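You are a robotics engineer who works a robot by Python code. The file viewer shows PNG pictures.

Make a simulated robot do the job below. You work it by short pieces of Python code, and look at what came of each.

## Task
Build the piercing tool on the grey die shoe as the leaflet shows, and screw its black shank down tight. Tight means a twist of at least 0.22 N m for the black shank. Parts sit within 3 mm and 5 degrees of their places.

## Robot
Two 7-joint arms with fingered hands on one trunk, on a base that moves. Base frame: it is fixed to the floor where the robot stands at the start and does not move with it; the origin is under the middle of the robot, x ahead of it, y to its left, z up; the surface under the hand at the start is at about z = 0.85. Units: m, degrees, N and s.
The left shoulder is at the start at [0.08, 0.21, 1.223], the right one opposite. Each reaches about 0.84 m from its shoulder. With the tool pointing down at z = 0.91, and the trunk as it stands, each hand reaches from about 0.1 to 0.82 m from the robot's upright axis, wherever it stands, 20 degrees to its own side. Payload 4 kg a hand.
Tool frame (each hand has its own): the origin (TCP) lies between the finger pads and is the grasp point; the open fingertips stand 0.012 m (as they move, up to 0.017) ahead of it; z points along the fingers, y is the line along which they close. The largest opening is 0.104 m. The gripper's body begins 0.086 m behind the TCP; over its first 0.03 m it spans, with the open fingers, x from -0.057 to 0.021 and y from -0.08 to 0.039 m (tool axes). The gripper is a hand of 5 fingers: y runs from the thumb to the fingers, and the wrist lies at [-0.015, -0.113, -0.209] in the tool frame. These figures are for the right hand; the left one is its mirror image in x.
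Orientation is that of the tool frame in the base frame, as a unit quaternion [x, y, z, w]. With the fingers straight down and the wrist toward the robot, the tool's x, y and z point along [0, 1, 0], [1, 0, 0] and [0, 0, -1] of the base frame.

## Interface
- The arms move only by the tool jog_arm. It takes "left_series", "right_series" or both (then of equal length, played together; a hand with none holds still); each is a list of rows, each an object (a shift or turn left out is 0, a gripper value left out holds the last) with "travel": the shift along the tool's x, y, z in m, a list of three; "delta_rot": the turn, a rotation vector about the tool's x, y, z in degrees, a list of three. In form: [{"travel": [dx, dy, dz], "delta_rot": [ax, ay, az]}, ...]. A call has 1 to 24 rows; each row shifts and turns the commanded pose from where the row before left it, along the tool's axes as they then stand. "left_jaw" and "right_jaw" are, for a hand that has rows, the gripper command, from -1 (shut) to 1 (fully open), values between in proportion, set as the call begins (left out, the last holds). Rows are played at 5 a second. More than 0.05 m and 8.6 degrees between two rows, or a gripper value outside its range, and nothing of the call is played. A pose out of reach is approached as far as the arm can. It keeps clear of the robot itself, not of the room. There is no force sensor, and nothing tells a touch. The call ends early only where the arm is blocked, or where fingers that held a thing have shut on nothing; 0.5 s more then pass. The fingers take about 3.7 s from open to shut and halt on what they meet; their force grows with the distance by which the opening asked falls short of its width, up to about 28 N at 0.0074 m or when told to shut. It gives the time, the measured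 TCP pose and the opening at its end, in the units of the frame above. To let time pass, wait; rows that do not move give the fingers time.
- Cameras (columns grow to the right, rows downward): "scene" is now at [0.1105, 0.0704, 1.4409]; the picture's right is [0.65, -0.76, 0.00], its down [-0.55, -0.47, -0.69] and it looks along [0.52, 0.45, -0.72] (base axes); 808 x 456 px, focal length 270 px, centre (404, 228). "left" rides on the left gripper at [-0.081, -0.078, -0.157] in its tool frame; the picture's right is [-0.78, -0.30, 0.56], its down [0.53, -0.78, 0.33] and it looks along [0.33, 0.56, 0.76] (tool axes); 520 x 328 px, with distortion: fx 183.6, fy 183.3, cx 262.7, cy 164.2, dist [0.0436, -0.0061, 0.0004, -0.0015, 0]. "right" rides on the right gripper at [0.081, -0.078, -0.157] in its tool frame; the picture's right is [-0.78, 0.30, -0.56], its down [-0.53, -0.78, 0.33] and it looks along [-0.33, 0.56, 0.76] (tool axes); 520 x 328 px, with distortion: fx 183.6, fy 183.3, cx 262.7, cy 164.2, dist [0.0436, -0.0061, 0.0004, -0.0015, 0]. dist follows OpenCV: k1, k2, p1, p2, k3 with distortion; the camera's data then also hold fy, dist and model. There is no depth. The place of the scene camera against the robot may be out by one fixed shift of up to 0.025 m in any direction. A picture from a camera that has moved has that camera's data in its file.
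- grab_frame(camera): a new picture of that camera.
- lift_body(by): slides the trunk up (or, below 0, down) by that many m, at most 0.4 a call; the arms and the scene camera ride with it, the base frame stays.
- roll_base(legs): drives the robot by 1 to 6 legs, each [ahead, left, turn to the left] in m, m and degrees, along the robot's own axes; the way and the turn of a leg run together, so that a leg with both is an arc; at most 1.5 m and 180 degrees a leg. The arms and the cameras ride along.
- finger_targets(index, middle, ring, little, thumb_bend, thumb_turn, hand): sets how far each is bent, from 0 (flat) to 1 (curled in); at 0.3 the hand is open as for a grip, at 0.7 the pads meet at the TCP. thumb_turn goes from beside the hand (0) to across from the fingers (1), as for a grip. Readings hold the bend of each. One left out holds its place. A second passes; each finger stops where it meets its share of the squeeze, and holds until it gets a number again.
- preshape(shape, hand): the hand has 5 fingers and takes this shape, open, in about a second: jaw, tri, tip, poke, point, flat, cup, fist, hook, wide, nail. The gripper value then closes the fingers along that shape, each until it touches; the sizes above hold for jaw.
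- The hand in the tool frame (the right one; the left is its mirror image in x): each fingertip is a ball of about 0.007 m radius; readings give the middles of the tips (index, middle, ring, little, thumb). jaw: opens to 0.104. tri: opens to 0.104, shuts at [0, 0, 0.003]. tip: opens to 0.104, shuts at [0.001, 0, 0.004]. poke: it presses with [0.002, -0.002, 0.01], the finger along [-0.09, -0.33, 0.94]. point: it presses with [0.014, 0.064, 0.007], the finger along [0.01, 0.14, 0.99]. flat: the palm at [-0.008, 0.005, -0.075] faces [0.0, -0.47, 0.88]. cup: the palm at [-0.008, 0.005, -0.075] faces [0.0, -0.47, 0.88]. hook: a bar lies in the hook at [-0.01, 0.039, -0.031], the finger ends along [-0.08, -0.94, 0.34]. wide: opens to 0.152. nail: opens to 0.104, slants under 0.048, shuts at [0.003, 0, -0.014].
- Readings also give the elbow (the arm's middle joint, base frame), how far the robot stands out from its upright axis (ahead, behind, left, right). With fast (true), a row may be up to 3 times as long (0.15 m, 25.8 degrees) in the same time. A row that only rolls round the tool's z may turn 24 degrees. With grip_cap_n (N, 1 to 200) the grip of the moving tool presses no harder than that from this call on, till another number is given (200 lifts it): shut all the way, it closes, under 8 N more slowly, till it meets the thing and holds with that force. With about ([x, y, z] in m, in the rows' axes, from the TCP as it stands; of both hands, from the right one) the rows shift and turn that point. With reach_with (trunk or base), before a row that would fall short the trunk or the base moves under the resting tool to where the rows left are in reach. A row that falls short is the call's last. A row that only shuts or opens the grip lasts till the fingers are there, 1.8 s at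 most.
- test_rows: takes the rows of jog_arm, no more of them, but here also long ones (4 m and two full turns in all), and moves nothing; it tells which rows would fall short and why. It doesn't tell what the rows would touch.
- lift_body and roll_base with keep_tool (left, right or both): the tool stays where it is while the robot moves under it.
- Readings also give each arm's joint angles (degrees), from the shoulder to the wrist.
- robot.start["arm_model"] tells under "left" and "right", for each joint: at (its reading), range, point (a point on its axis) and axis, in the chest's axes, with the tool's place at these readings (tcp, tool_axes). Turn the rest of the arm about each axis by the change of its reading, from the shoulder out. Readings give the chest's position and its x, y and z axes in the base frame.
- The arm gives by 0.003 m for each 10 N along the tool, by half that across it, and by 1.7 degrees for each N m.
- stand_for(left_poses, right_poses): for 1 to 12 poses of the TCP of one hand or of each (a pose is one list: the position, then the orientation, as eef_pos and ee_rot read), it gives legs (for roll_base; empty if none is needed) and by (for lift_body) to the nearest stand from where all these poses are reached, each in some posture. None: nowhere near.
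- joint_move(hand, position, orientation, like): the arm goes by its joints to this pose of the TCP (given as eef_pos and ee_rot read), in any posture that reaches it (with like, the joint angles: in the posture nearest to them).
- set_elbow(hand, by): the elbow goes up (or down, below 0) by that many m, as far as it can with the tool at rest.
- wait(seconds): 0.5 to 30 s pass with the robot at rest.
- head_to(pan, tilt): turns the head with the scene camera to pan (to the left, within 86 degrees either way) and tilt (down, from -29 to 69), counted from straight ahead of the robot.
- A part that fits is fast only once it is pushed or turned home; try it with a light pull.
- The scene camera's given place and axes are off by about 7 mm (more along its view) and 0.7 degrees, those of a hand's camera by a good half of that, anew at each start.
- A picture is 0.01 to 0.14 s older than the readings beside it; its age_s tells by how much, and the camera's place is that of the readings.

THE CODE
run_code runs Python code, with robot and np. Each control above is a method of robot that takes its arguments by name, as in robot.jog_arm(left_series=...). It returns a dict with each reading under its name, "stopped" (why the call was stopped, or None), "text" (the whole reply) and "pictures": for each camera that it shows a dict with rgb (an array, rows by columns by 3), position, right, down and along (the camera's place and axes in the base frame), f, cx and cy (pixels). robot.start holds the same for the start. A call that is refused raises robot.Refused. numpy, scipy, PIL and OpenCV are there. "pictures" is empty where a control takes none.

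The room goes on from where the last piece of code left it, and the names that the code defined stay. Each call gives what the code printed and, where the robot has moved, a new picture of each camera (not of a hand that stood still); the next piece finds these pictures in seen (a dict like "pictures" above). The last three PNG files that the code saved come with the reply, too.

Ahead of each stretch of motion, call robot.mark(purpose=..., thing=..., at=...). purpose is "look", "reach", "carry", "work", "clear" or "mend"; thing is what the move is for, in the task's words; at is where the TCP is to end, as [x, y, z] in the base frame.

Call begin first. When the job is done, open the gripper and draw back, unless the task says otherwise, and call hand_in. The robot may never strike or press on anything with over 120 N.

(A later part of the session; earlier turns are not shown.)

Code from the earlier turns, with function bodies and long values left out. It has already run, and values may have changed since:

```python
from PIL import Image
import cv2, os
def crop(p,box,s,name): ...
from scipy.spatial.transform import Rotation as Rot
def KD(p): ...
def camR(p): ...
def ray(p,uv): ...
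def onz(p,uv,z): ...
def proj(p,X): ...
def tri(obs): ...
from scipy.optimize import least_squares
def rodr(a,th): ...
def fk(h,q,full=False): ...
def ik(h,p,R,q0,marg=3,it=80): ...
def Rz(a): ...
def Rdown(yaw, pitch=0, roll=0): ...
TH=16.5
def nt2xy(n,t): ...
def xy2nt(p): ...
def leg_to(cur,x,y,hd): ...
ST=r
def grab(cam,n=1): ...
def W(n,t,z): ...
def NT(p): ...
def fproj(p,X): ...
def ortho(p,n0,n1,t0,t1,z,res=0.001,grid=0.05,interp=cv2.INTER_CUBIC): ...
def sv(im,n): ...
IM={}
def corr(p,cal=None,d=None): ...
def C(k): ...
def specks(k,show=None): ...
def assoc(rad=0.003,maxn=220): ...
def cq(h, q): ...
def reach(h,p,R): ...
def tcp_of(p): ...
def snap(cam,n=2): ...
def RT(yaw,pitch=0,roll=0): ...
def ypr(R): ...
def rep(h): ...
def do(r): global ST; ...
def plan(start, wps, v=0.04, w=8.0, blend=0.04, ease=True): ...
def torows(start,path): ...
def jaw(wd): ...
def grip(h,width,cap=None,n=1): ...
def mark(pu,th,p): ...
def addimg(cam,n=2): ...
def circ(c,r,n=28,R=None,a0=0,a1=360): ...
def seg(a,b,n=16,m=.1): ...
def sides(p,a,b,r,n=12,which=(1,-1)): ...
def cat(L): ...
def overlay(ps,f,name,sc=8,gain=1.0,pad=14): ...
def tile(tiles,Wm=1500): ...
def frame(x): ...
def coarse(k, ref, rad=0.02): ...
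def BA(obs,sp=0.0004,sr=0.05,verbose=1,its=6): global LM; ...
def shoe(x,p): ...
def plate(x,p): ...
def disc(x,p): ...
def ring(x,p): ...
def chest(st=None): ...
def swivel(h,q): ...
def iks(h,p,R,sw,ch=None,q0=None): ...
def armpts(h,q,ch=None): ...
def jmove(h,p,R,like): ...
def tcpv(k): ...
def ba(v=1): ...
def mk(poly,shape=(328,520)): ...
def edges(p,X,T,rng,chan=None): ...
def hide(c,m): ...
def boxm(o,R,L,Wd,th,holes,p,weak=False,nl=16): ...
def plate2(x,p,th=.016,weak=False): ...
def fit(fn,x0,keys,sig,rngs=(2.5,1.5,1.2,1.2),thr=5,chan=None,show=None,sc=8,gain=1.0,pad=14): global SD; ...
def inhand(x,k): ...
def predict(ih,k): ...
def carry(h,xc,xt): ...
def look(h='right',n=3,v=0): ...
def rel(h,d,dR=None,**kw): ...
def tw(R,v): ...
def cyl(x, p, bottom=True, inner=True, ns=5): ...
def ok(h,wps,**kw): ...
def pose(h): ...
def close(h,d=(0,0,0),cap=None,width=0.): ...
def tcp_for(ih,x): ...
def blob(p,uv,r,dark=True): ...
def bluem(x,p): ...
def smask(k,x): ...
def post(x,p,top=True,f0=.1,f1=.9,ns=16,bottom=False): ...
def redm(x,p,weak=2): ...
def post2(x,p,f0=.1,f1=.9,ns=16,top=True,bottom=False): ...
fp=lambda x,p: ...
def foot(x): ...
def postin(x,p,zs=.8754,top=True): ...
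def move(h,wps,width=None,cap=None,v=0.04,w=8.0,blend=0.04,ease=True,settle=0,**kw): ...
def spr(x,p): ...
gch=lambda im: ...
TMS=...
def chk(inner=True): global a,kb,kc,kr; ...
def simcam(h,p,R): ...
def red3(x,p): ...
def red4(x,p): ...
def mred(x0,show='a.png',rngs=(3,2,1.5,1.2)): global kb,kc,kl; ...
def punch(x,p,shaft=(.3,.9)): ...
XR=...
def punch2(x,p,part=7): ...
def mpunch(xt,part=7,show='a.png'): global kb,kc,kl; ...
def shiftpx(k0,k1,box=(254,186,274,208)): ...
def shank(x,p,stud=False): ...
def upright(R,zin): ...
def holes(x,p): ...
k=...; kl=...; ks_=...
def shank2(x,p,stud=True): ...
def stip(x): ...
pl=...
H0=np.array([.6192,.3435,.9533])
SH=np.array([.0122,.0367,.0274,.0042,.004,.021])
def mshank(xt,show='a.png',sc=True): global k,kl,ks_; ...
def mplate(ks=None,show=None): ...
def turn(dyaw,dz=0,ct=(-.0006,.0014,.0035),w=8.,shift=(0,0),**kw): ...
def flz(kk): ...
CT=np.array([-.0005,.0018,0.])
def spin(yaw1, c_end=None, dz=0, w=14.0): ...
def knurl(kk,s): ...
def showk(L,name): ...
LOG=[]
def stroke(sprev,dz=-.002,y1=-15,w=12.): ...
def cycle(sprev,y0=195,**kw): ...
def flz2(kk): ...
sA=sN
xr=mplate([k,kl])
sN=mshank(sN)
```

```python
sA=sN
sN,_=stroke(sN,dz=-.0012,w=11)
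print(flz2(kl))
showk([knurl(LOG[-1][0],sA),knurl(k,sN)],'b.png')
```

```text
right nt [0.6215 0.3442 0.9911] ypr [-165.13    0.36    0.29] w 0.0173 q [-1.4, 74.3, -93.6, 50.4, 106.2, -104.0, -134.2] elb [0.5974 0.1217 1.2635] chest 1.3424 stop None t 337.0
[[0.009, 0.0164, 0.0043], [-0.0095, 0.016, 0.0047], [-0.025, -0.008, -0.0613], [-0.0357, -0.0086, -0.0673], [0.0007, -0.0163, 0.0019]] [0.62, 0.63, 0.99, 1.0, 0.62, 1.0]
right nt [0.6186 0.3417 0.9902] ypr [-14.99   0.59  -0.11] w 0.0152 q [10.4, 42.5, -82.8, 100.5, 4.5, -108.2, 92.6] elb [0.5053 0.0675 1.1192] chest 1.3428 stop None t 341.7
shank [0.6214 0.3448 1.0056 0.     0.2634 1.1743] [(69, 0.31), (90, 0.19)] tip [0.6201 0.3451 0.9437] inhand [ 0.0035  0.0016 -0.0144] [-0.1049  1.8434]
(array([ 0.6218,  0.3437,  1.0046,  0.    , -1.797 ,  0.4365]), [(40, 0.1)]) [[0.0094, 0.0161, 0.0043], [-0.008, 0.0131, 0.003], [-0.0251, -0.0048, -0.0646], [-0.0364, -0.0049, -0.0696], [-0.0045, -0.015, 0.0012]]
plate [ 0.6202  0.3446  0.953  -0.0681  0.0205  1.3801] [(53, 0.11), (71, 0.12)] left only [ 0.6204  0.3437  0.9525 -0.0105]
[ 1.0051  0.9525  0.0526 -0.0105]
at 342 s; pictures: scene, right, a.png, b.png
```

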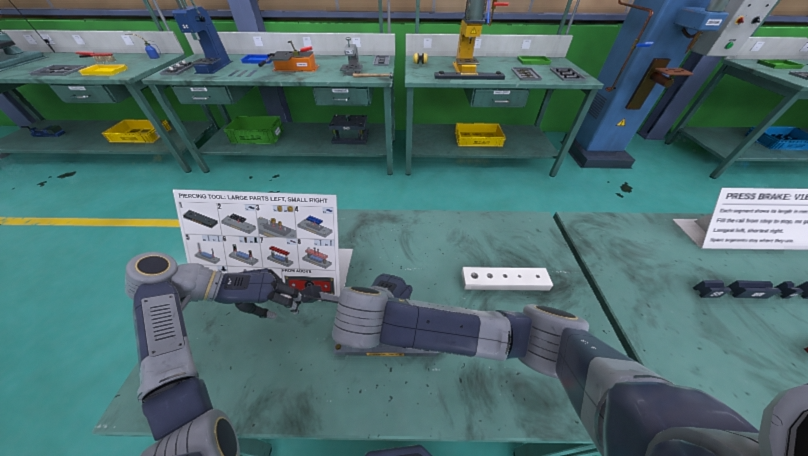

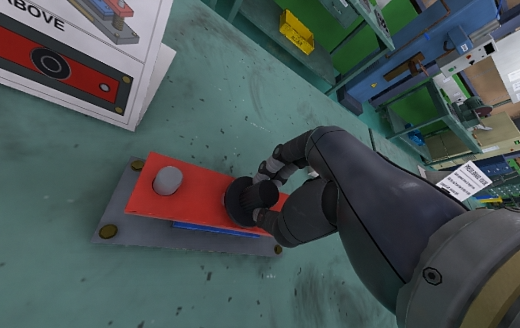

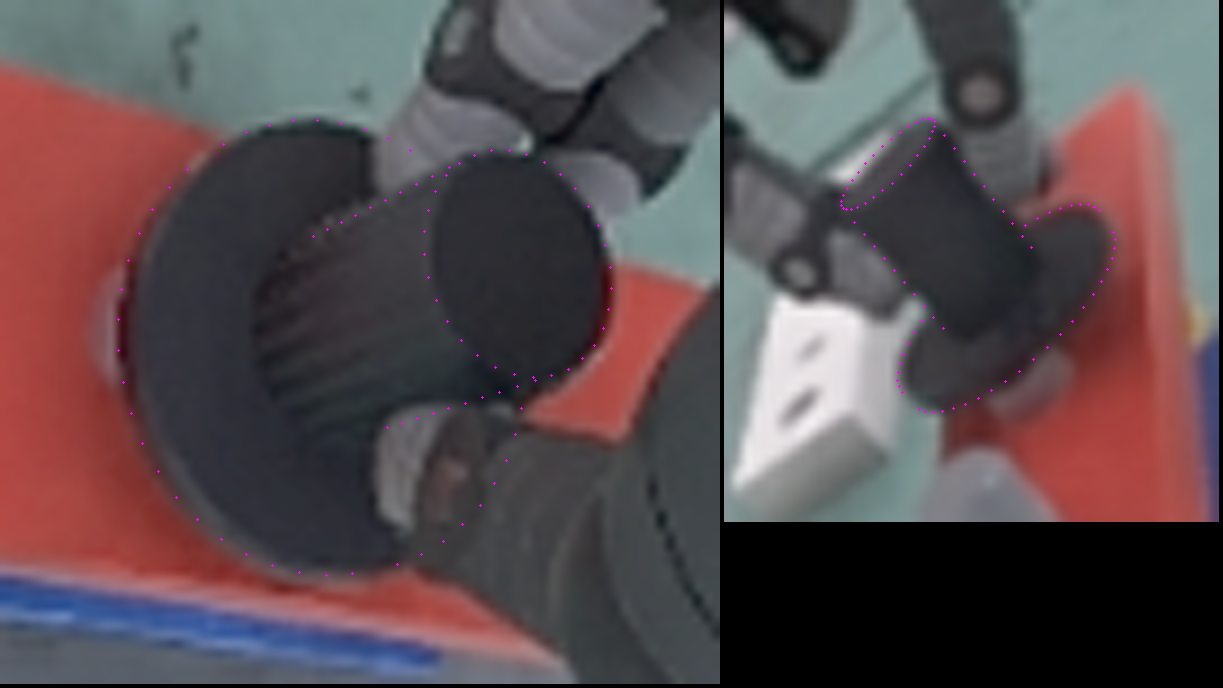

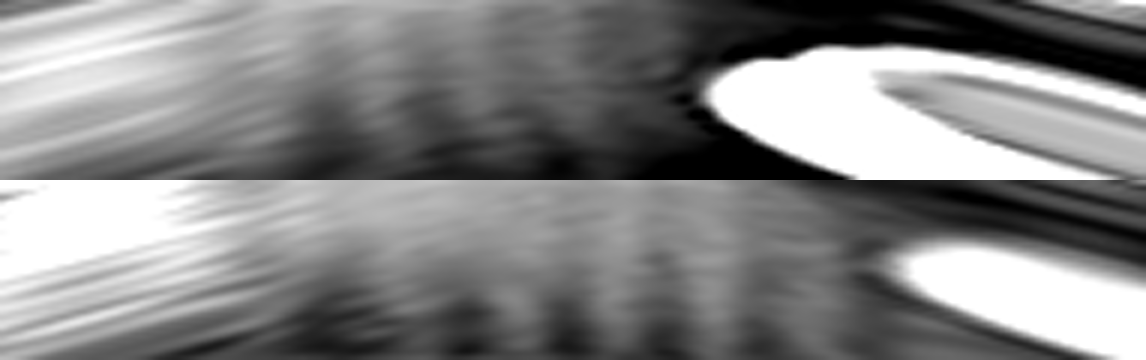

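```python
def relrot(k1,k2):
    # relative pose of the hand camera between two pictures (table plane + far room), returns tool turn in degrees (table axes) and shift
    p1=C(k1);A=cv2.cvtColor(IM[k1]['rgb'].astype(np.uint8),cv2.COLOR_RGB2GRAY);B=cv2.cvtColor(IM[k2]['rgb'].astype(np.uint8),cv2.COLOR_RGB2GRAY)
    m=np.ones(A.shape,np.uint8)*255;m[cv2.dilate(TMS.astype(np.uint8),np.ones((45,45),np.uint8))>0]=0
    P=cv2.goodFeaturesToTrack(A,500,.005,5,mask=m)
    Q,st,_=cv2.calcOpticalFlowPyrLK(A,B,P,None,winSize=(13,13),maxLevel=2,criteria=(3,50,.001))
    P=P[st[:,0]==1,0];Q=Q[st[:,0]==1,0]
    K=np.array([[183.6,0,262.7-.5],[0,183.3,164.2-.5],[0,0,1]]);D=np.array([.0436,-.0061,.0004,-.0015,0])
    Rc=np.stack([p1['right'],p1['down'],p1['along']],1)
    def ray(U): u=cv2.undistortPoints(U[:,None].astype(float),K,D)[:,0];d=np.c_[u,np.ones(len(u))]@Rc.T;return d/np.linalg.norm(d,axis=1)[:,None]
    a,b=ray(P),ray(Q);c=p1['position']
    s=(.8505-c[2])/np.minimum(a[:,2],-1e-3);X=np.array([NT(v) for v in c+a*s[:,None]])
    tab=(X[:,0]<1.0)&(X[:,0]>.42)&(X[:,1]>-.2)&(X[:,1]<.9)
    bad=tab&(((np.abs(X[:,0]-.62)<.075)&(np.abs(X[:,1]-.33)<.2))|((X[:,0]>.7)&(X[:,1]>.46)))|(~tab&(X[:,1]>.44)&(X[:,0]>.7))
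    inv=np.where(tab,1/s,np.maximum(-a[:,2]/c[2],.35));a,b,inv=a[~bad],b[~bad],inv[~bad]
    def f(y):
        d=a-y[3:]*inv[:,None];d/=np.linalg.norm(d,axis=1)[:,None]
        return ((d-b@Rot.from_rotvec(y[:3]).as_matrix().T)*183/.1).ravel()
    so=least_squares(f,np.zeros(6),loss='cauchy',x_scale=1e-3);sd=np.sqrt(np.diag(np.linalg.inv(so.jac.T@so.jac)))
    return np.degrees(Rz(-TH)@so.x[:3]),Rz(-TH)@(so.x[3:]+np.cross(so.x[:3],tcpv(k1)[0]-c)),np.degrees(sd[2]),len(a)
kg=k
grip('right',.04)
sN=mshank(sN,sc=False);xr=mplate([k,kl]);print(flz2(kl))
RK=[a for a in IM if a[0]=='r']
for L_ in LOG: print(L_[1],RK[RK.index(L_[1])+1],relrot(L_[1],RK[RK.index(L_[1])+1]))
```

```text
right nt [0.618  0.3447 0.9905] ypr [-14.84   0.08  -0.2 ] w 0.0403 q [10.1, 42.4, -82.3, 100.4, 5.0, -108.1, 92.4] elb [0.5081 0.0703 1.1187] chest 1.3428 stop None t 343.2
[[0.0086, 0.027, 0.005], [-0.0071, 0.0281, 0.0037], [-0.0253, -0.007, -0.0574], [-0.0359, -0.0093, -0.0633], [0.0001, -0.0277, 0.0029]] [0.55, 0.54, 0.96, 0.97, 0.54, 1.0]
shank [ 0.6197  0.344   1.0054  0.      0.9459 -0.0509] [(66, 0.21), (88, 0.22)] tip [0.6198 0.345  0.9435] inhand [-0.0001  0.0018 -0.0149] [-1.1282  0.2819]
plate [ 0.6198  0.3445  0.9533  0.2503 -0.2431  0.5099] [(53, 0.18), (68, 0.14)] left only [0.6201 0.3437 0.9526 0.4105]
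[1.005  0.9526 0.0525 0.4104]
r256 r259 (array([ 0.0823, -0.905 ,  0.1563]), array([-0.019 ,  0.0104,  0.009 ]), np.float64(0.018974804229846605), 230)
r263 r266 (array([-0.0319, -0.231 , -0.0581]), array([-0.0002, -0.0021, -0.0008]), np.float64(0.03309541554922391), 222)
r270 r273 (array([-0.004 , -0.0107,  0.0155]), array([-0.0016,  0.0012,  0.0014]), np.float64(0.01880376490452792), 236)
r277 r280 (array([-0.0665, -0.2946, -0.0303]), array([-0.0019, -0.0021, -0.0012]), np.float64(0.02700275065910046), 234)
r284 r287 (array([-0.266 ,  0.5335, -0.0062]), array([-0.0015, -0.0037, -0.0022]), np.float64(0.004927914028157416), 385)
r294 r297 (array([0.1207, 0.5665, 0.1883]), array([-0.001 ,  0.0026, -0.0007]), np.float64(0.002785666370942363), 403)
at 343 s; pictures: scene, right, a.png
```

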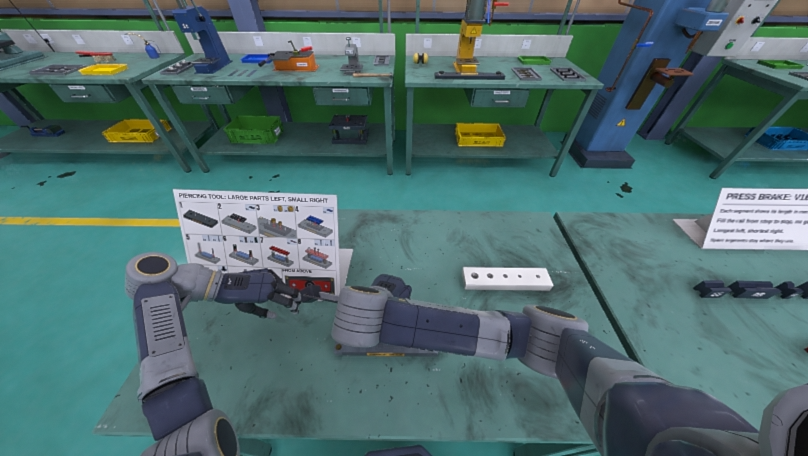

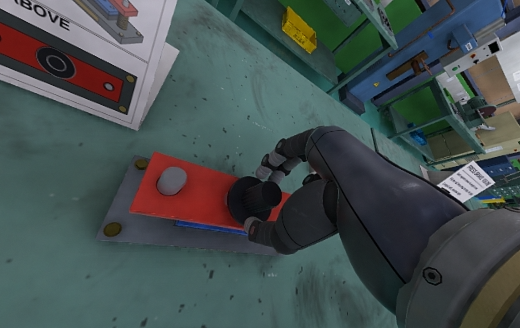

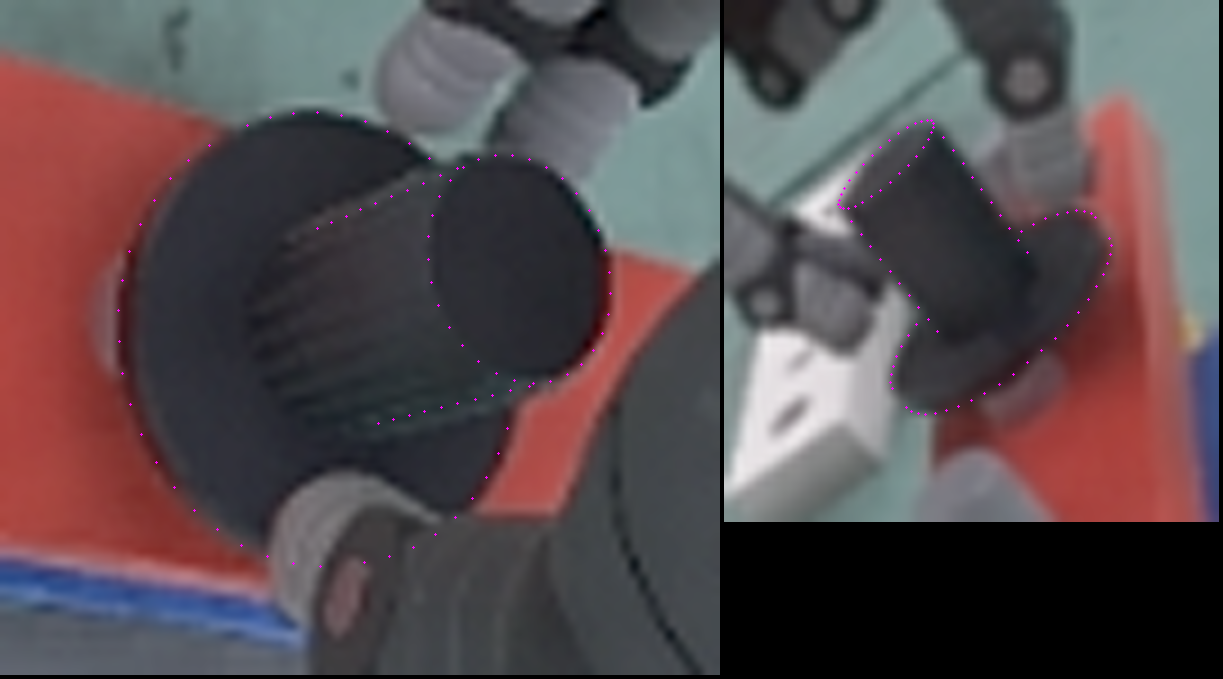

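```python
def kphase(kk,z0,N=None,ret=False):
    IM[kk]['mask']=TMS;p=C(kk)
    s,inf=fit(shank,np.r_[H0[:2],z0,0,0,0,SH],[kk],[.002,.002,0,0,1,1]+[0]*6,rngs=(3,2,1.5,1.2,1.2),thr=3)
    o,R=frame(s);v=R.T@(p['position']-o);a0_=np.degrees(np.arctan2(v[1],v[0]))
    A=np.radians(a0_+np.arange(-55,56,1.));Hh=np.linspace(.012,.035,30)
    X=o-R[:,2]*Hh[:,None,None]+.0127*(np.cos(A)[None,:,None]*R[:,0]+np.sin(A)[None,:,None]*R[:,1])
    u=fproj(p,X.reshape(-1,3)).reshape(len(Hh),len(A),2).astype(np.float32)
    I=cv2.remap((p['rgb'].astype(np.float32)@np.float32([.3,.59,.11])),u[...,0],u[...,1],cv2.INTER_CUBIC)
    f=np.median(I,0);f=f-np.polyval(np.polyfit(A-A.mean(),f,4),A-A.mean());f*=np.hanning(len(f))
    if N is None: return {n:round(float(abs((f*np.exp(1j*n*A)).sum())),0) for n in range(16,31,2)}
    c=(f*np.exp(1j*N*A)).sum();out=(round(np.degrees(np.angle(c))/N%(360/N),1),round(abs(c),0))
    return (out,I) if ret else out
RK=[a for a in IM if a[0]=='r'];i0=RK.index('r246')
OPEN=[]
for a in RK[i0:]:
    p,R=tcpv(a);print(a,NT(p),np.round(ypr(R),2),'gripped' if a in [L_[0] for L_ in LOG]+[L_[1] for L_ in LOG]+['r246'] else OPEN.append(a))
ZS=np.repeat([1.0105,1.0097,1.0088,1.0079,1.007,1.0062,1.0054],2)
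Is=[]
for a,z in zip(OPEN,ZS):
    o_,I=kphase(a,z,20,True);Is.append(I);print(a,kphase(a,z),o_,kphase(a,z,24))
ims=[cv2.resize(np.clip((a-cv2.GaussianBlur(a,(0,0),8))*16+128,0,255).astype(np.uint8),None,fx=6,fy=3,interpolation=cv2.INTER_CUBIC) for a in Is]
sv(np.dstack([np.vstack(ims)]*3),'a.png')
```

```text
r246 [0.617  0.345  0.9974] [-14.79   2.69  -1.  ] gripped
r249 [0.617  0.3447 0.9933] [-14.89   2.68  -1.36] None
r252 [0.6214 0.3433 0.9966] [-179.88    0.26   -0.31] None
r254 [0.6218 0.3432 0.9961] [179.83   0.24  -0.25] gripped
r256 [0.6176 0.3429 0.9951] [-15.08   0.11   0.44] gripped
r259 [0.6228 0.3444 0.995 ] [-164.98    0.49   -0.13] None
r261 [0.6225 0.3445 0.9945] [-165.17    0.55   -0.09] gripped
r263 [0.6182 0.3445 0.9937] [-14.78  -0.08  -0.02] gripped
r266 [0.6206 0.3443 0.9953] [-165.22    0.51    0.17] None
r268 [0.621  0.3437 0.9949] [-165.3     0.53    0.31] gripped
r270 [0.6177 0.3448 0.994 ] [-15.21   0.44   0.15] gripped
r273 [0.6214 0.3439 0.9932] [-164.9     0.42    0.17] None
r275 [0.621  0.344  0.9924] [-165.14    0.42    0.13] gripped
r277 [0.6174 0.3432 0.992 ] [-14.97  -0.16   0.11] gripped
r280 [0.6208 0.3433 0.9927] [-165.23    0.11   -0.04] None
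r282 [0.6216 0.3424 0.9918] [-165.36    0.24    0.02] gripped
r284 [0.6182 0.3459 0.9912] [-14.79   0.55   0.45] gripped
r287 [0.6171 0.3438 0.9906] [-14.81   0.06   0.05] None
r290 [0.6214 0.344  0.9915] [-164.99    0.29    0.25] None
r292 [0.6212 0.3441 0.9912] [-165.19    0.4     0.31] gripped
r294 [0.619  0.3418 0.9911] [-15.09   0.67  -0.16] gripped
r297 [0.618  0.3444 0.9905] [-14.9    0.09  -0.2 ] None
r249 {16: 15.0, 18: 27.0, 20: 43.0, 22: 46.0, 24: 34.0, 26: 20.0, 28: 9.0, 30: 2.0} (np.float64(13.9), np.float64(43.0)) (np.float64(2.0), np.float64(34.0))
r252 {16: 6.0, 18: 14.0, 20: 35.0, 22: 40.0, 24: 31.0, 26: 22.0, 28: 11.0, 30: 2.0} (np.float64(7.5), np.float64(35.0)) (np.float64(11.8), np.float64(31.0))
r259 {16: 7.0, 18: 11.0, 20: 28.0, 22: 28.0, 24: 12.0, 26: 10.0, 28: 10.0, 30: 5.0} (np.float64(7.0), np.float64(28.0)) (np.float64(14.3), np.float64(12.0))
r266 {16: 7.0, 18: 27.0, 20: 47.0, 22: 46.0, 24: 29.0, 26: 23.0, 28: 18.0, 30: 10.0} (np.float64(13.0), np.float64(47.0)) (np.float64(4.1), np.float64(29.0))
r273 {16: 15.0, 18: 13.0, 20: 47.0, 22: 54.0, 24: 32.0, 26: 7.0, 28: 4.0, 30: 2.0} (np.float64(14.3), np.float64(47.0)) (np.float64(6.8), np.float64(32.0))
r280 {16: 13.0, 18: 13.0, 20: 38.0, 22: 43.0, 24: 23.0, 26: 5.0, 28: 6.0, 30: 7.0} (np.float64(7.7), np.float64(38.0)) (np.float64(0.6), np.float64(23.0))
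r287 {16: 19.0, 18: 22.0, 20: 45.0, 22: 54.0, 24: 42.0, 26: 25.0, 28: 11.0, 30: 1.0} (np.float64(13.4), np.float64(45.0)) (np.float64(1.7), np.float64(42.0))
r290 {16: 12.0, 18: 27.0, 20: 44.0, 22: 43.0, 24: 25.0, 26: 14.0, 28: 8.0, 30: 4.0} (np.float64(3.5), np.float64(44.0)) (np.float64(12.2), np.float64(25.0))
r297 {16: 9.0, 18: 24.0, 20: 51.0, 22: 61.0, 24: 48.0, 26: 27.0, 28: 12.0, 30: 5.0} (np.float64(16.7), np.float64(51.0)) (np.float64(4.1), np.float64(48.0))
at 343 s; pictures: a.png
```

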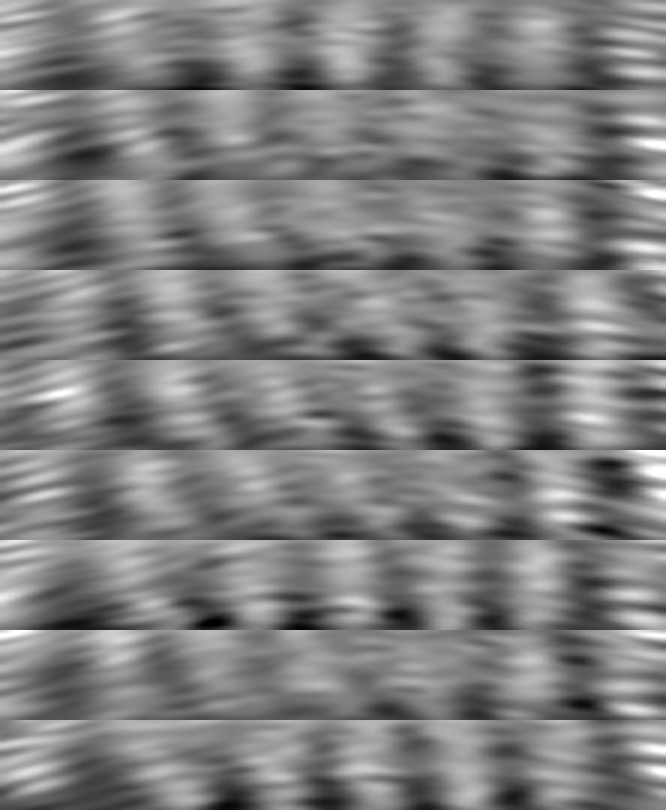

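```python
spin(195,W(.6197,.3440,sN[2]-.0155))
sN=mshank(sN,show=None);print(flz2(kl));xr=mplate();kO=k;print(kphase(k,1.0054,21))
d=inhand(sN,k)[0]
SEG=[]
def gstate():
    global sN
    sN=mshank(sN,sc=False);xr=mplate([k,kl]);f=flz2(kl);d=inhand(sN,k)[0]
    print('   zcorr',round(f[0]+(xr[1]-.3436)*.32,5),'vis ypr',np.round(ypr(tcpv(k)[1]),2),ST['right_fingertips'][:2],ST['right_fingertips'][4]);SEG.append((k,sN.copy()));return d
if np.linalg.norm(d[:2]-CT[:2])<.002:
    grip('right',0.);gstate()
    for y in (150,105):
        spin(y,None,-.0006,10);d=gstate()
        if abs(d[0]-CT[0])>.002: break
    showk([knurl(a,b) for a,b in SEG],'b.png')
```

```text
right nt [0.6214 0.3447 0.9888] ypr [-164.81    0.36   -0.12] w 0.0399 q [-1.6, 74.4, -94.6, 50.2, 106.9, -103.3, -135.0] elb [0.5973 0.1207 1.2654] chest 1.3429 stop None t 347.0
shank [ 0.6196  0.3454  1.0057  0.     -1.2643 -0.6119] [(55, 0.19), (89, 0.2), (33, 0.31)] tip [0.6202 0.344  0.9438] inhand [-0.0006  0.0011 -0.0167] [-1.4545  0.6666]
[1.005  0.9525 0.0526 0.395 ]
plate [ 0.6197  0.3446  0.953   0.1743 -0.094   0.5198] [(79, 0.21), (71, 0.2), (93, 0.22)] left only [0.6202 0.3437 0.9524 0.395 ]
(np.float64(5.6), np.float64(54.0))
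right nt [0.6212 0.3443 0.9897] ypr [-165.08    0.39    0.05] w 0.0152 q [-1.7, 74.4, -94.5, 50.0, 106.9, -103.4, -134.7] elb [0.5969 0.1221 1.2652] chest 1.3431 stop None t 349.2
[[0.0106, 0.0147, 0.0045], [-0.0088, 0.0163, 0.0029], [-0.0251, -0.0064, -0.0648], [-0.036, -0.0067, -0.0688], [-0.0001, -0.0167, 0.0027]] [0.63, 0.63, 1.0, 1.0, 0.63, 1.0]
shank [ 0.6191  0.345   1.0056  0.     -0.836  -1.1377] [(64, 0.19), (84, 0.2)] tip [0.6203 0.3441 0.9437] inhand [-0.0007  0.0015 -0.016 ] [-0.986  1.281]
plate [ 0.6199  0.3448  0.9535  0.5221 -0.3538  0.3376] [(78, 0.12), (70, 0.19)] left only [0.6201 0.3437 0.9527 0.6781]
   zcorr 1.00534 vis ypr [-165.14    0.4     0.11] [[0.0106, 0.0147, 0.0045], [-0.0088, 0.0163, 0.0029]] [-0.0001, -0.0167, 0.0027]
right nt [0.6204 0.3427 0.9888] ypr [150.12   0.21   0.16] w 0.0143 q [15.7, 71.1, -92.9, 65.3, 111.2, -82.9, -97.8] elb [0.5849 0.0403 1.2473] chest 1.3435 stop None t 350.9
shank [ 0.6198  0.345   1.0055  0.     -1.2973 -0.4858] [(68, 0.21), (81, 0.21)] tip [0.6203 0.3436 0.9436] inhand [-0.0007  0.0019 -0.0164] [-0.7679  1.3135]
plate [ 0.6198  0.3445  0.9533 -0.0405 -0.3161 -0.7001] [(59, 0.19), (76, 0.17)] left only [0.6202 0.3437 0.9527 0.2612]
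   zcorr 1.00528 vis ypr [150.06   0.25   0.11] [[0.0123, 0.0133, 0.0039], [-0.0085, 0.0172, 0.0033]] [-0.0031, -0.0157, 0.0015]
right nt [0.6197 0.3428 0.9876] ypr [105.14   0.18   0.3 ] w 0.0154 q [32.8, 69.3, -98.9, 87.2, 98.6, -54.6, -52.1] elb [ 0.5549 -0.0375  1.2389] chest 1.3423 stop None t 352.6
shank [ 0.6206  0.3449  1.0053  0.     -1.2195  0.5042] [(60, 0.2), (67, 0.29)] tip [0.6201 0.3435 0.9434] inhand [-0.0012  0.0017 -0.0168] [-0.4471  1.2674]
plate [ 0.6202  0.344   0.9533 -0.001  -0.2241  0.8611] [(73, 0.14), (73, 0.19)] left only [0.6205 0.3437 0.9528 0.2701]
   zcorr 1.00505 vis ypr [105.08   0.22   0.36] [[0.0076, 0.0143, 0.003], [-0.0107, 0.0153, 0.0029]] [-0.0017, -0.0162, 0.0025]
at 353 s; pictures: scene, right, a.png, b.png
```

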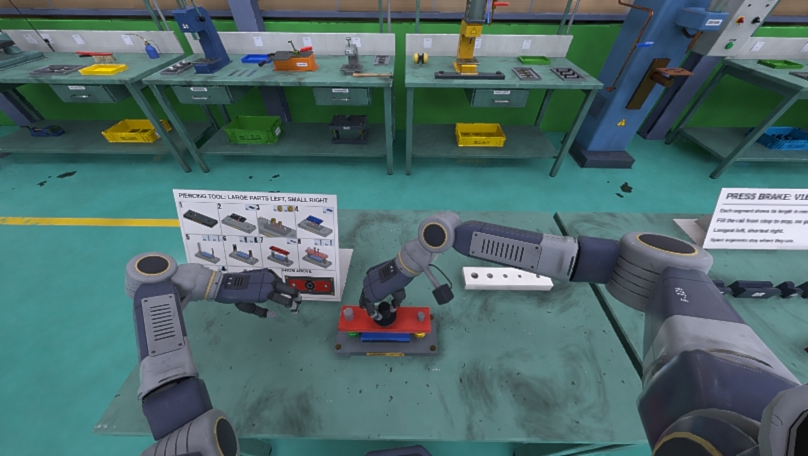

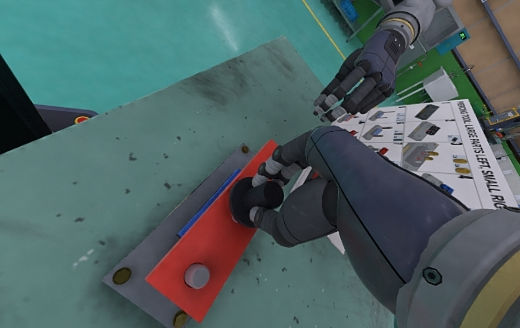

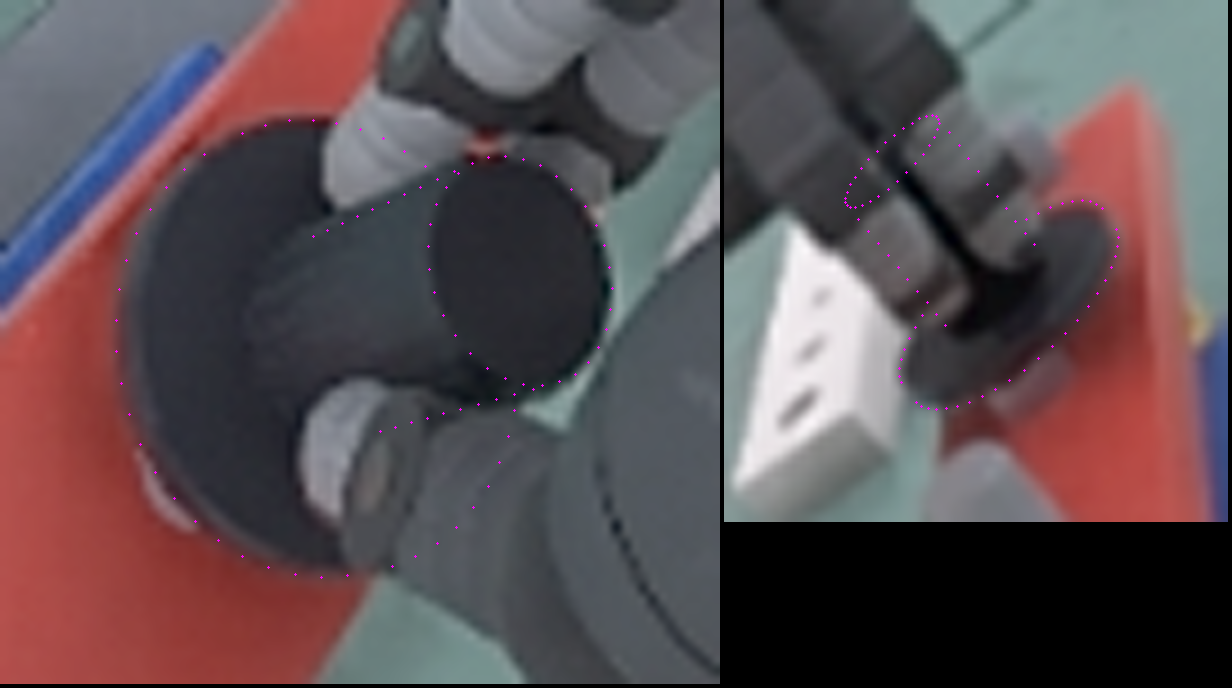

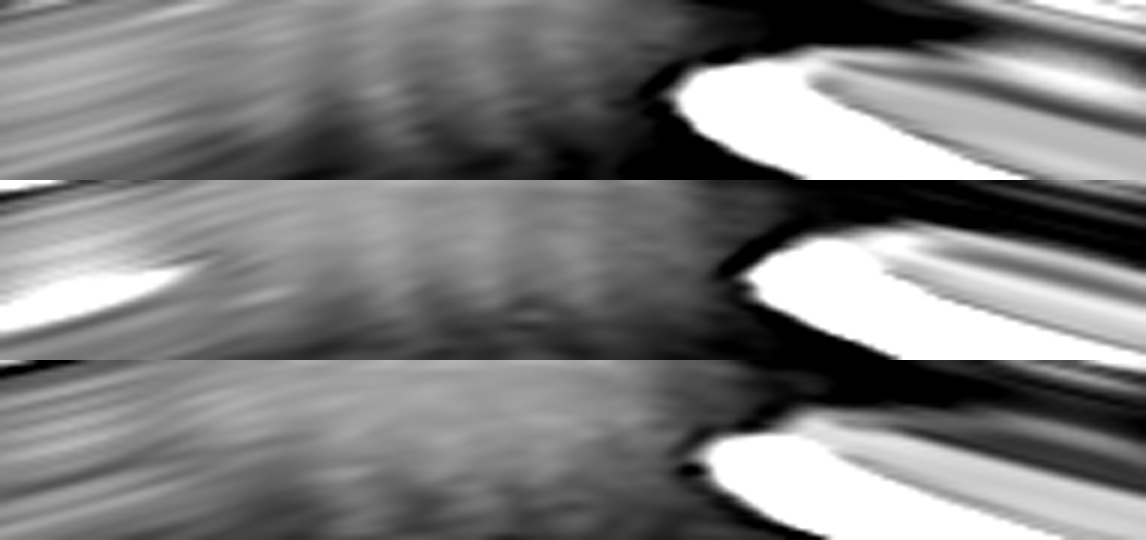

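```python
for y in (45,-15):
    spin(y,None,-.0003,10);d=gstate()
    if abs(d[0]-CT[0])>.0025: break
showk([knurl(a,b) for a,b in SEG],'b.png')
```

```text
right nt [0.6193 0.3492 0.9885] ypr [45.11  0.58  0.32] w 0.0097 q [37.2, 58.3, -102.4, 108.6, 31.4, -60.1, 43.5] elb [ 0.5161 -0.046   1.1874] chest 1.3412 stop None t 354.8
shank [ 0.6201  0.3408  1.007   0.      0.9038 -0.2687] [(40, 0.22), (73, 0.22)] tip [0.6204 0.3418 0.9451] inhand [-0.0065 -0.0056 -0.0179] [-0.1298 -0.2284]
plate [0.6202 0.3418 0.9552 0.1816 1.4683 0.0502] [(95, 0.2), (78, 0.2)] left only [ 0.6186  0.3437  0.9588 -0.3507]
   zcorr 1.00759 vis ypr [45.14  0.6   0.32] [[0.0071, 0.0068, 0.0032], [-0.0084, 0.0128, 0.0027]] [0.0146, 0.004, -0.0042]
at 355 s; pictures: scene, right, a.png, b.png
```

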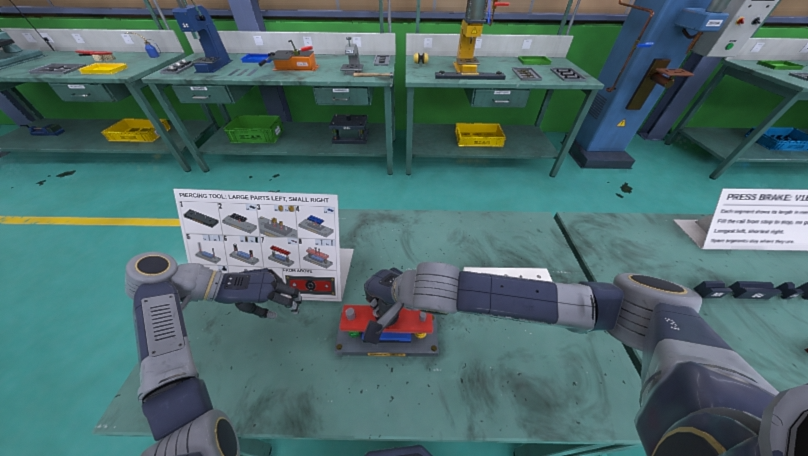

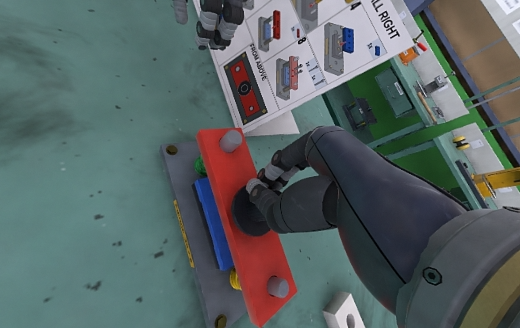

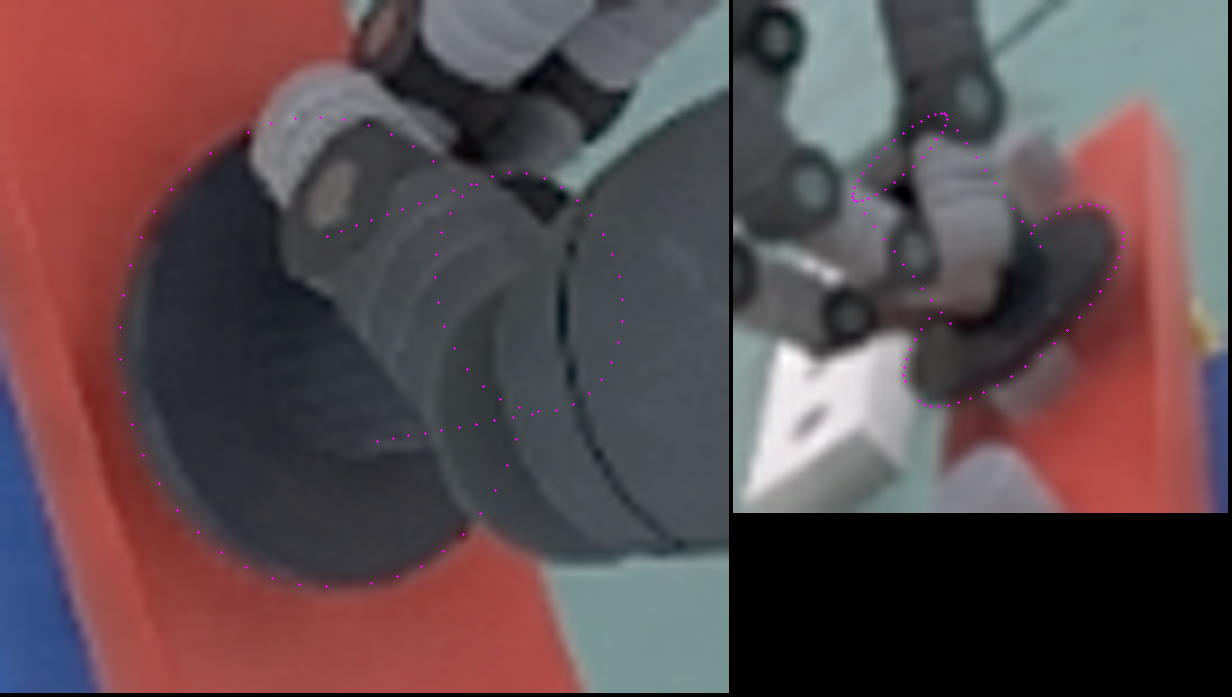

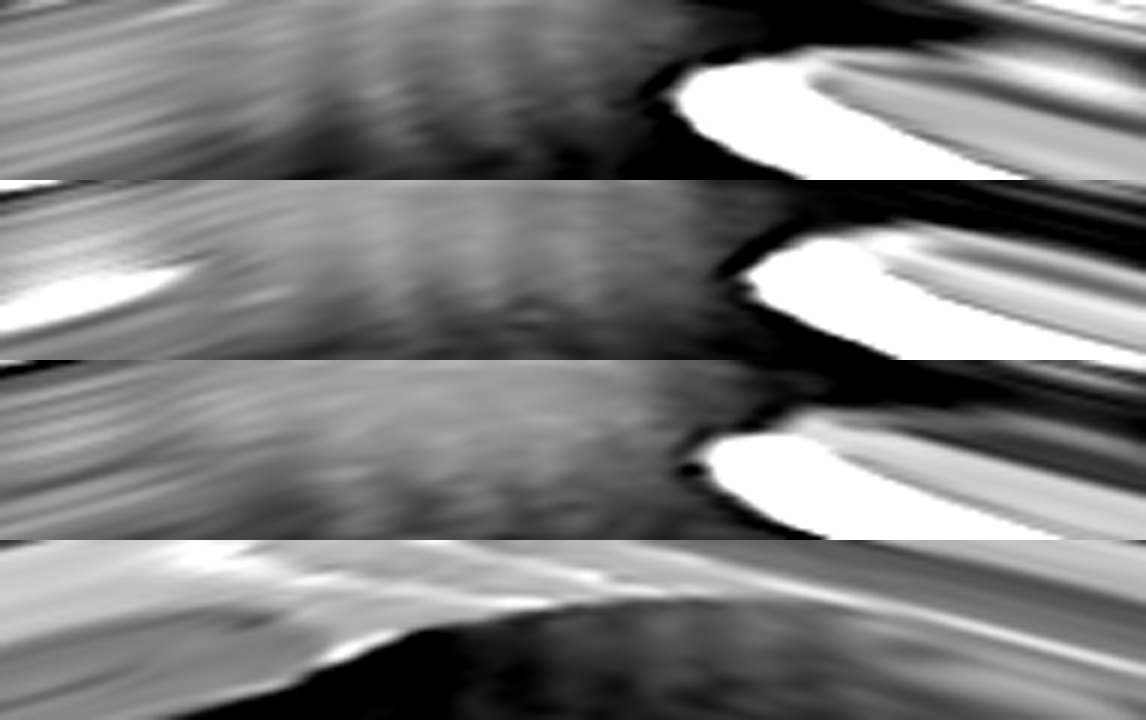

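```python
mark('mend','black shank',pose('right')[0])
grip('right',.042)
d=gstate()
mplate([k,kl],show='b.png');
```

```text
right nt [0.619  0.3423 0.9884] ypr [44.82  0.15  0.06] w 0.0435 q [37.7, 58.3, -102.6, 108.8, 31.6, -60.6, 43.3] elb [ 0.5164 -0.0514  1.1844] chest 1.3427 stop None t 356.1
[[0.0082, 0.0277, 0.0036], [-0.009, 0.0284, 0.0038], [-0.0248, -0.0074, -0.0566], [-0.0366, -0.0078, -0.0635], [-0.0009, -0.0288, 0.0032]] [0.54, 0.54, 0.95, 0.97, 0.53, 1.0]
shank [0.6243 0.3432 1.0053 0.     0.5141 3.3301] [(67, 0.19), (86, 0.2)] tip [0.6207 0.3437 0.9435] inhand [-0.0034  0.0047 -0.0175] [-2.6818  2.1305]
plate [ 0.6214  0.3436  0.9538  0.451  -0.0459  1.5138] [(85, 0.17), (72, 0.2)] left only [0.6215 0.3437 0.9539 0.6374]
   zcorr 1.00531 vis ypr [44.79  0.13  0.03] [[0.0082, 0.0277, 0.0036], [-0.009, 0.0284, 0.0038]] [-0.0009, -0.0288, 0.0032]
plate [ 0.6214  0.3436  0.9538  0.451  -0.0459  1.5138] [(85, 0.17), (72, 0.2)] left only [0.6215 0.3437 0.9539 0.6374]
at 356 s; pictures: scene, right, a.png, b.png
```

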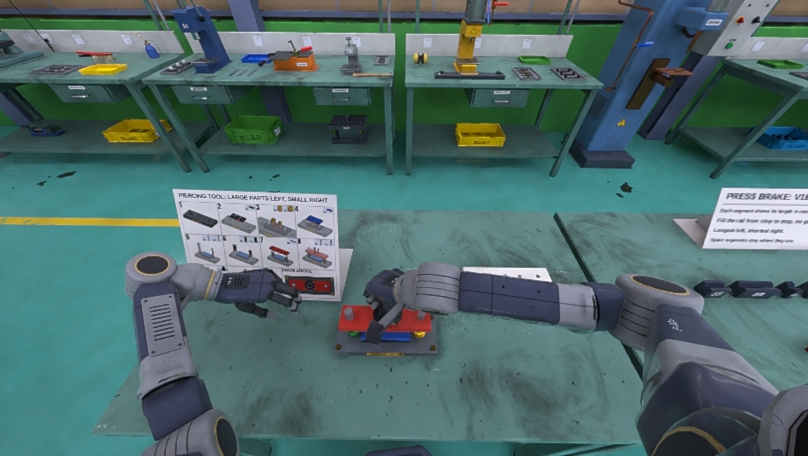

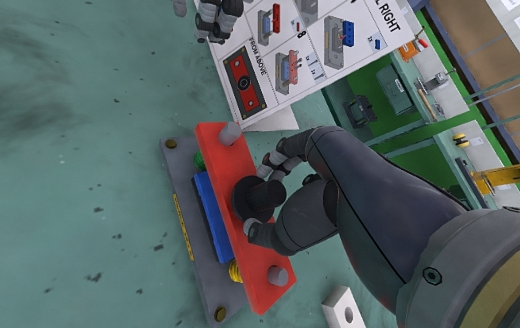

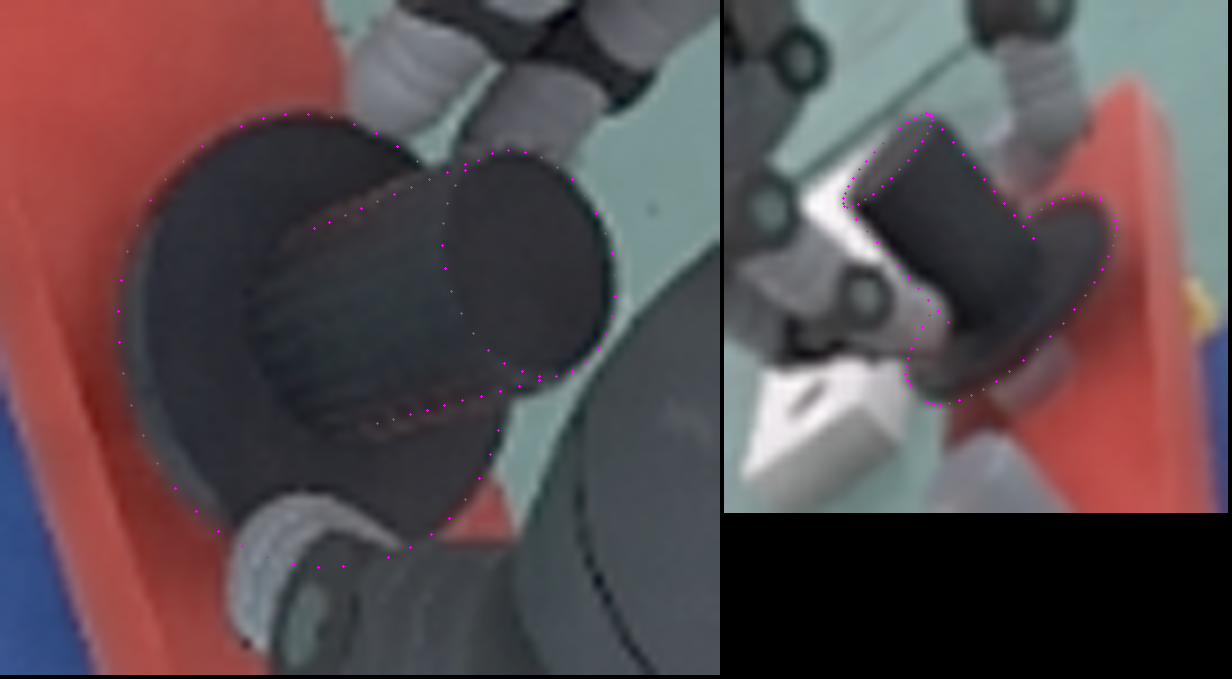

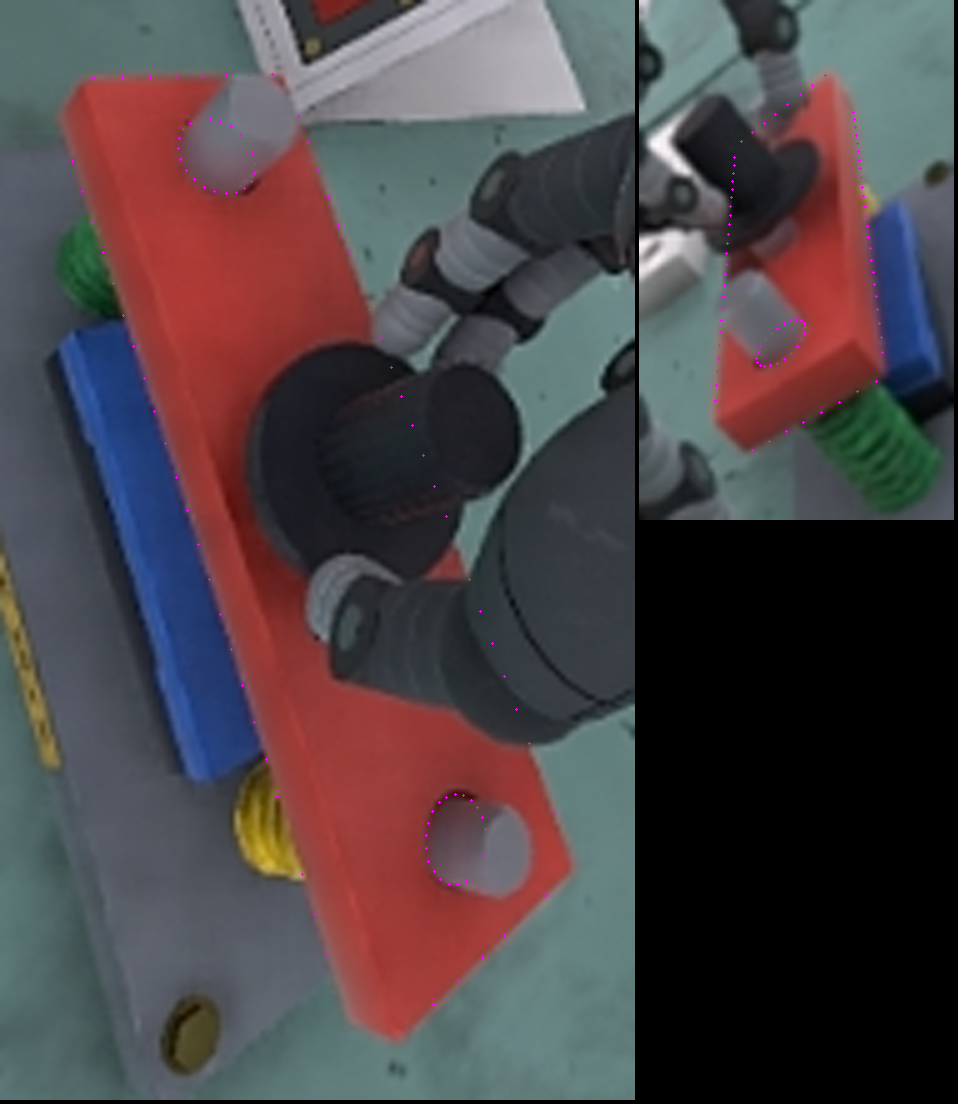

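```python
LK=[a for a in IM if a[0]=='l'];SK=[a for a in IM if a[0]=='s']
print([s[0] for s in SEG],kO,k,kl,ks_)
def ghost(kr):
    p,R=tcpv(kr)
    return lambda q:np.r_[circ(p+R@[0,.001,-.035],.013,40)[0],circ(p+R@[0,.001,-.02],.013,16)[0],circ(p+R@[0,.001,.004],.0275,40)[0],[p+R@[-.025,-.006,-.062]],[p+R@[-.036,-.007,-.068]]]
def gi(kr,ko,sc):
    overlay([ko],ghost(kr),'t.png',sc=sc,gain=1.6,pad=12);return np.array(Image.open('t.png').convert('RGB'))
from PIL import Image
ts=[]
for kr in [SEG[2][0],SEG[1][0],kO,'r243']:
    n_=int(kr[1:]);ts.append(gi(kr,'l%d'%(n_-1),7))
ts.append(gi(k,k,5))
import os;os.remove('t.png')
sv(tile(ts),'a.png')
```

```text
['r303', 'r306', 'r309', 'r312', 'r315'] r300 r315 l314 s316
at 356 s; pictures: a.png
```

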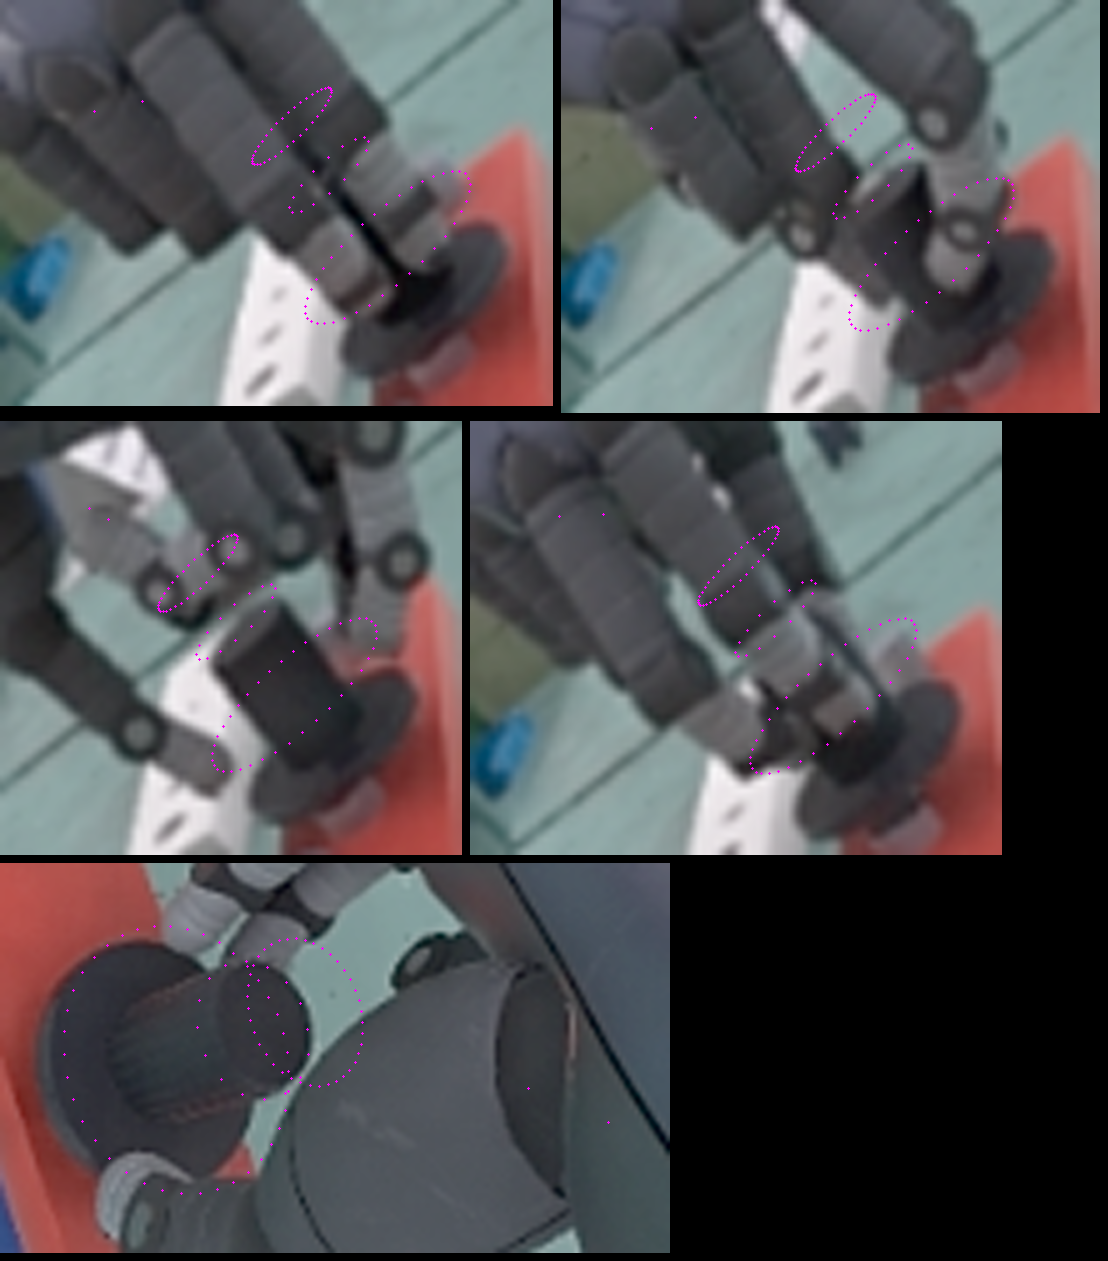

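```python
def fcen(s): o,R=frame(s);return o-R[:,2]*(s[7]+s[9]/2)
CF=np.array([0.,.0006,.0038])
Rf=RT(55,0,0);g=fcen(sN)-Rf@CF;print(NT(g))
mark('reach','black shank',g)
p,R=pose('right')
move('right',[(np.r_[g[:2],p[2]-.002],Rf)],width=.07,w=2.)
if ST['right_grip_width']>.066:
    move('right',[(g,Rf)],v=.006)
    d=gstate();pv,Rv=tcpv(k);print('flange in tool',Rv.T@(fcen(sN)-pv))
    overlay([k,kl],lambda p:shank(sN,p)[0][:32],'b.png',sc=8,gain=1.6,pad=48)
```

```text
[0.6217 0.343  0.9703]
right nt [0.6207 0.3441 0.986 ] ypr [55.11 -0.4   0.05] w 0.0678 q [37.7, 63.2, -103.9, 105.7, 42.3, -52.4, 31.2] elb [ 0.5276 -0.0553  1.2125] chest 1.3411 stop None t 358.0
right nt [0.6223 0.3421 0.9696] ypr [55.07  0.29 -0.08] w 0.0678 q [39.0, 61.1, -105.9, 104.3, 39.7, -49.9, 30.5] elb [ 0.5195 -0.0576  1.1999] chest 1.3411 stop None t 359.3
shank [0.624  0.3435 1.0055 0.     0.1056 2.4955] [(64, 0.23), (86, 0.3)] tip [0.6213 0.3437 0.9437] inhand [-0.0003  0.0019 -0.0357] [-2.1838  1.673 ]
plate [ 0.6216  0.3434  0.9536  0.4315 -0.0673  1.7654] [(78, 0.11), (69, 0.2)] left only [0.6215 0.3437 0.9537 0.5606]
   zcorr 1.00544 vis ypr [55.09  0.33 -0.08] [[0.0089, 0.0418, 0.0042], [-0.0088, 0.0422, 0.0041]] [0.0, -0.0429, 0.0026]
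flange in tool [0.0012 0.0008 0.003 ]
at 359 s; pictures: scene, right, a.png, b.png
```

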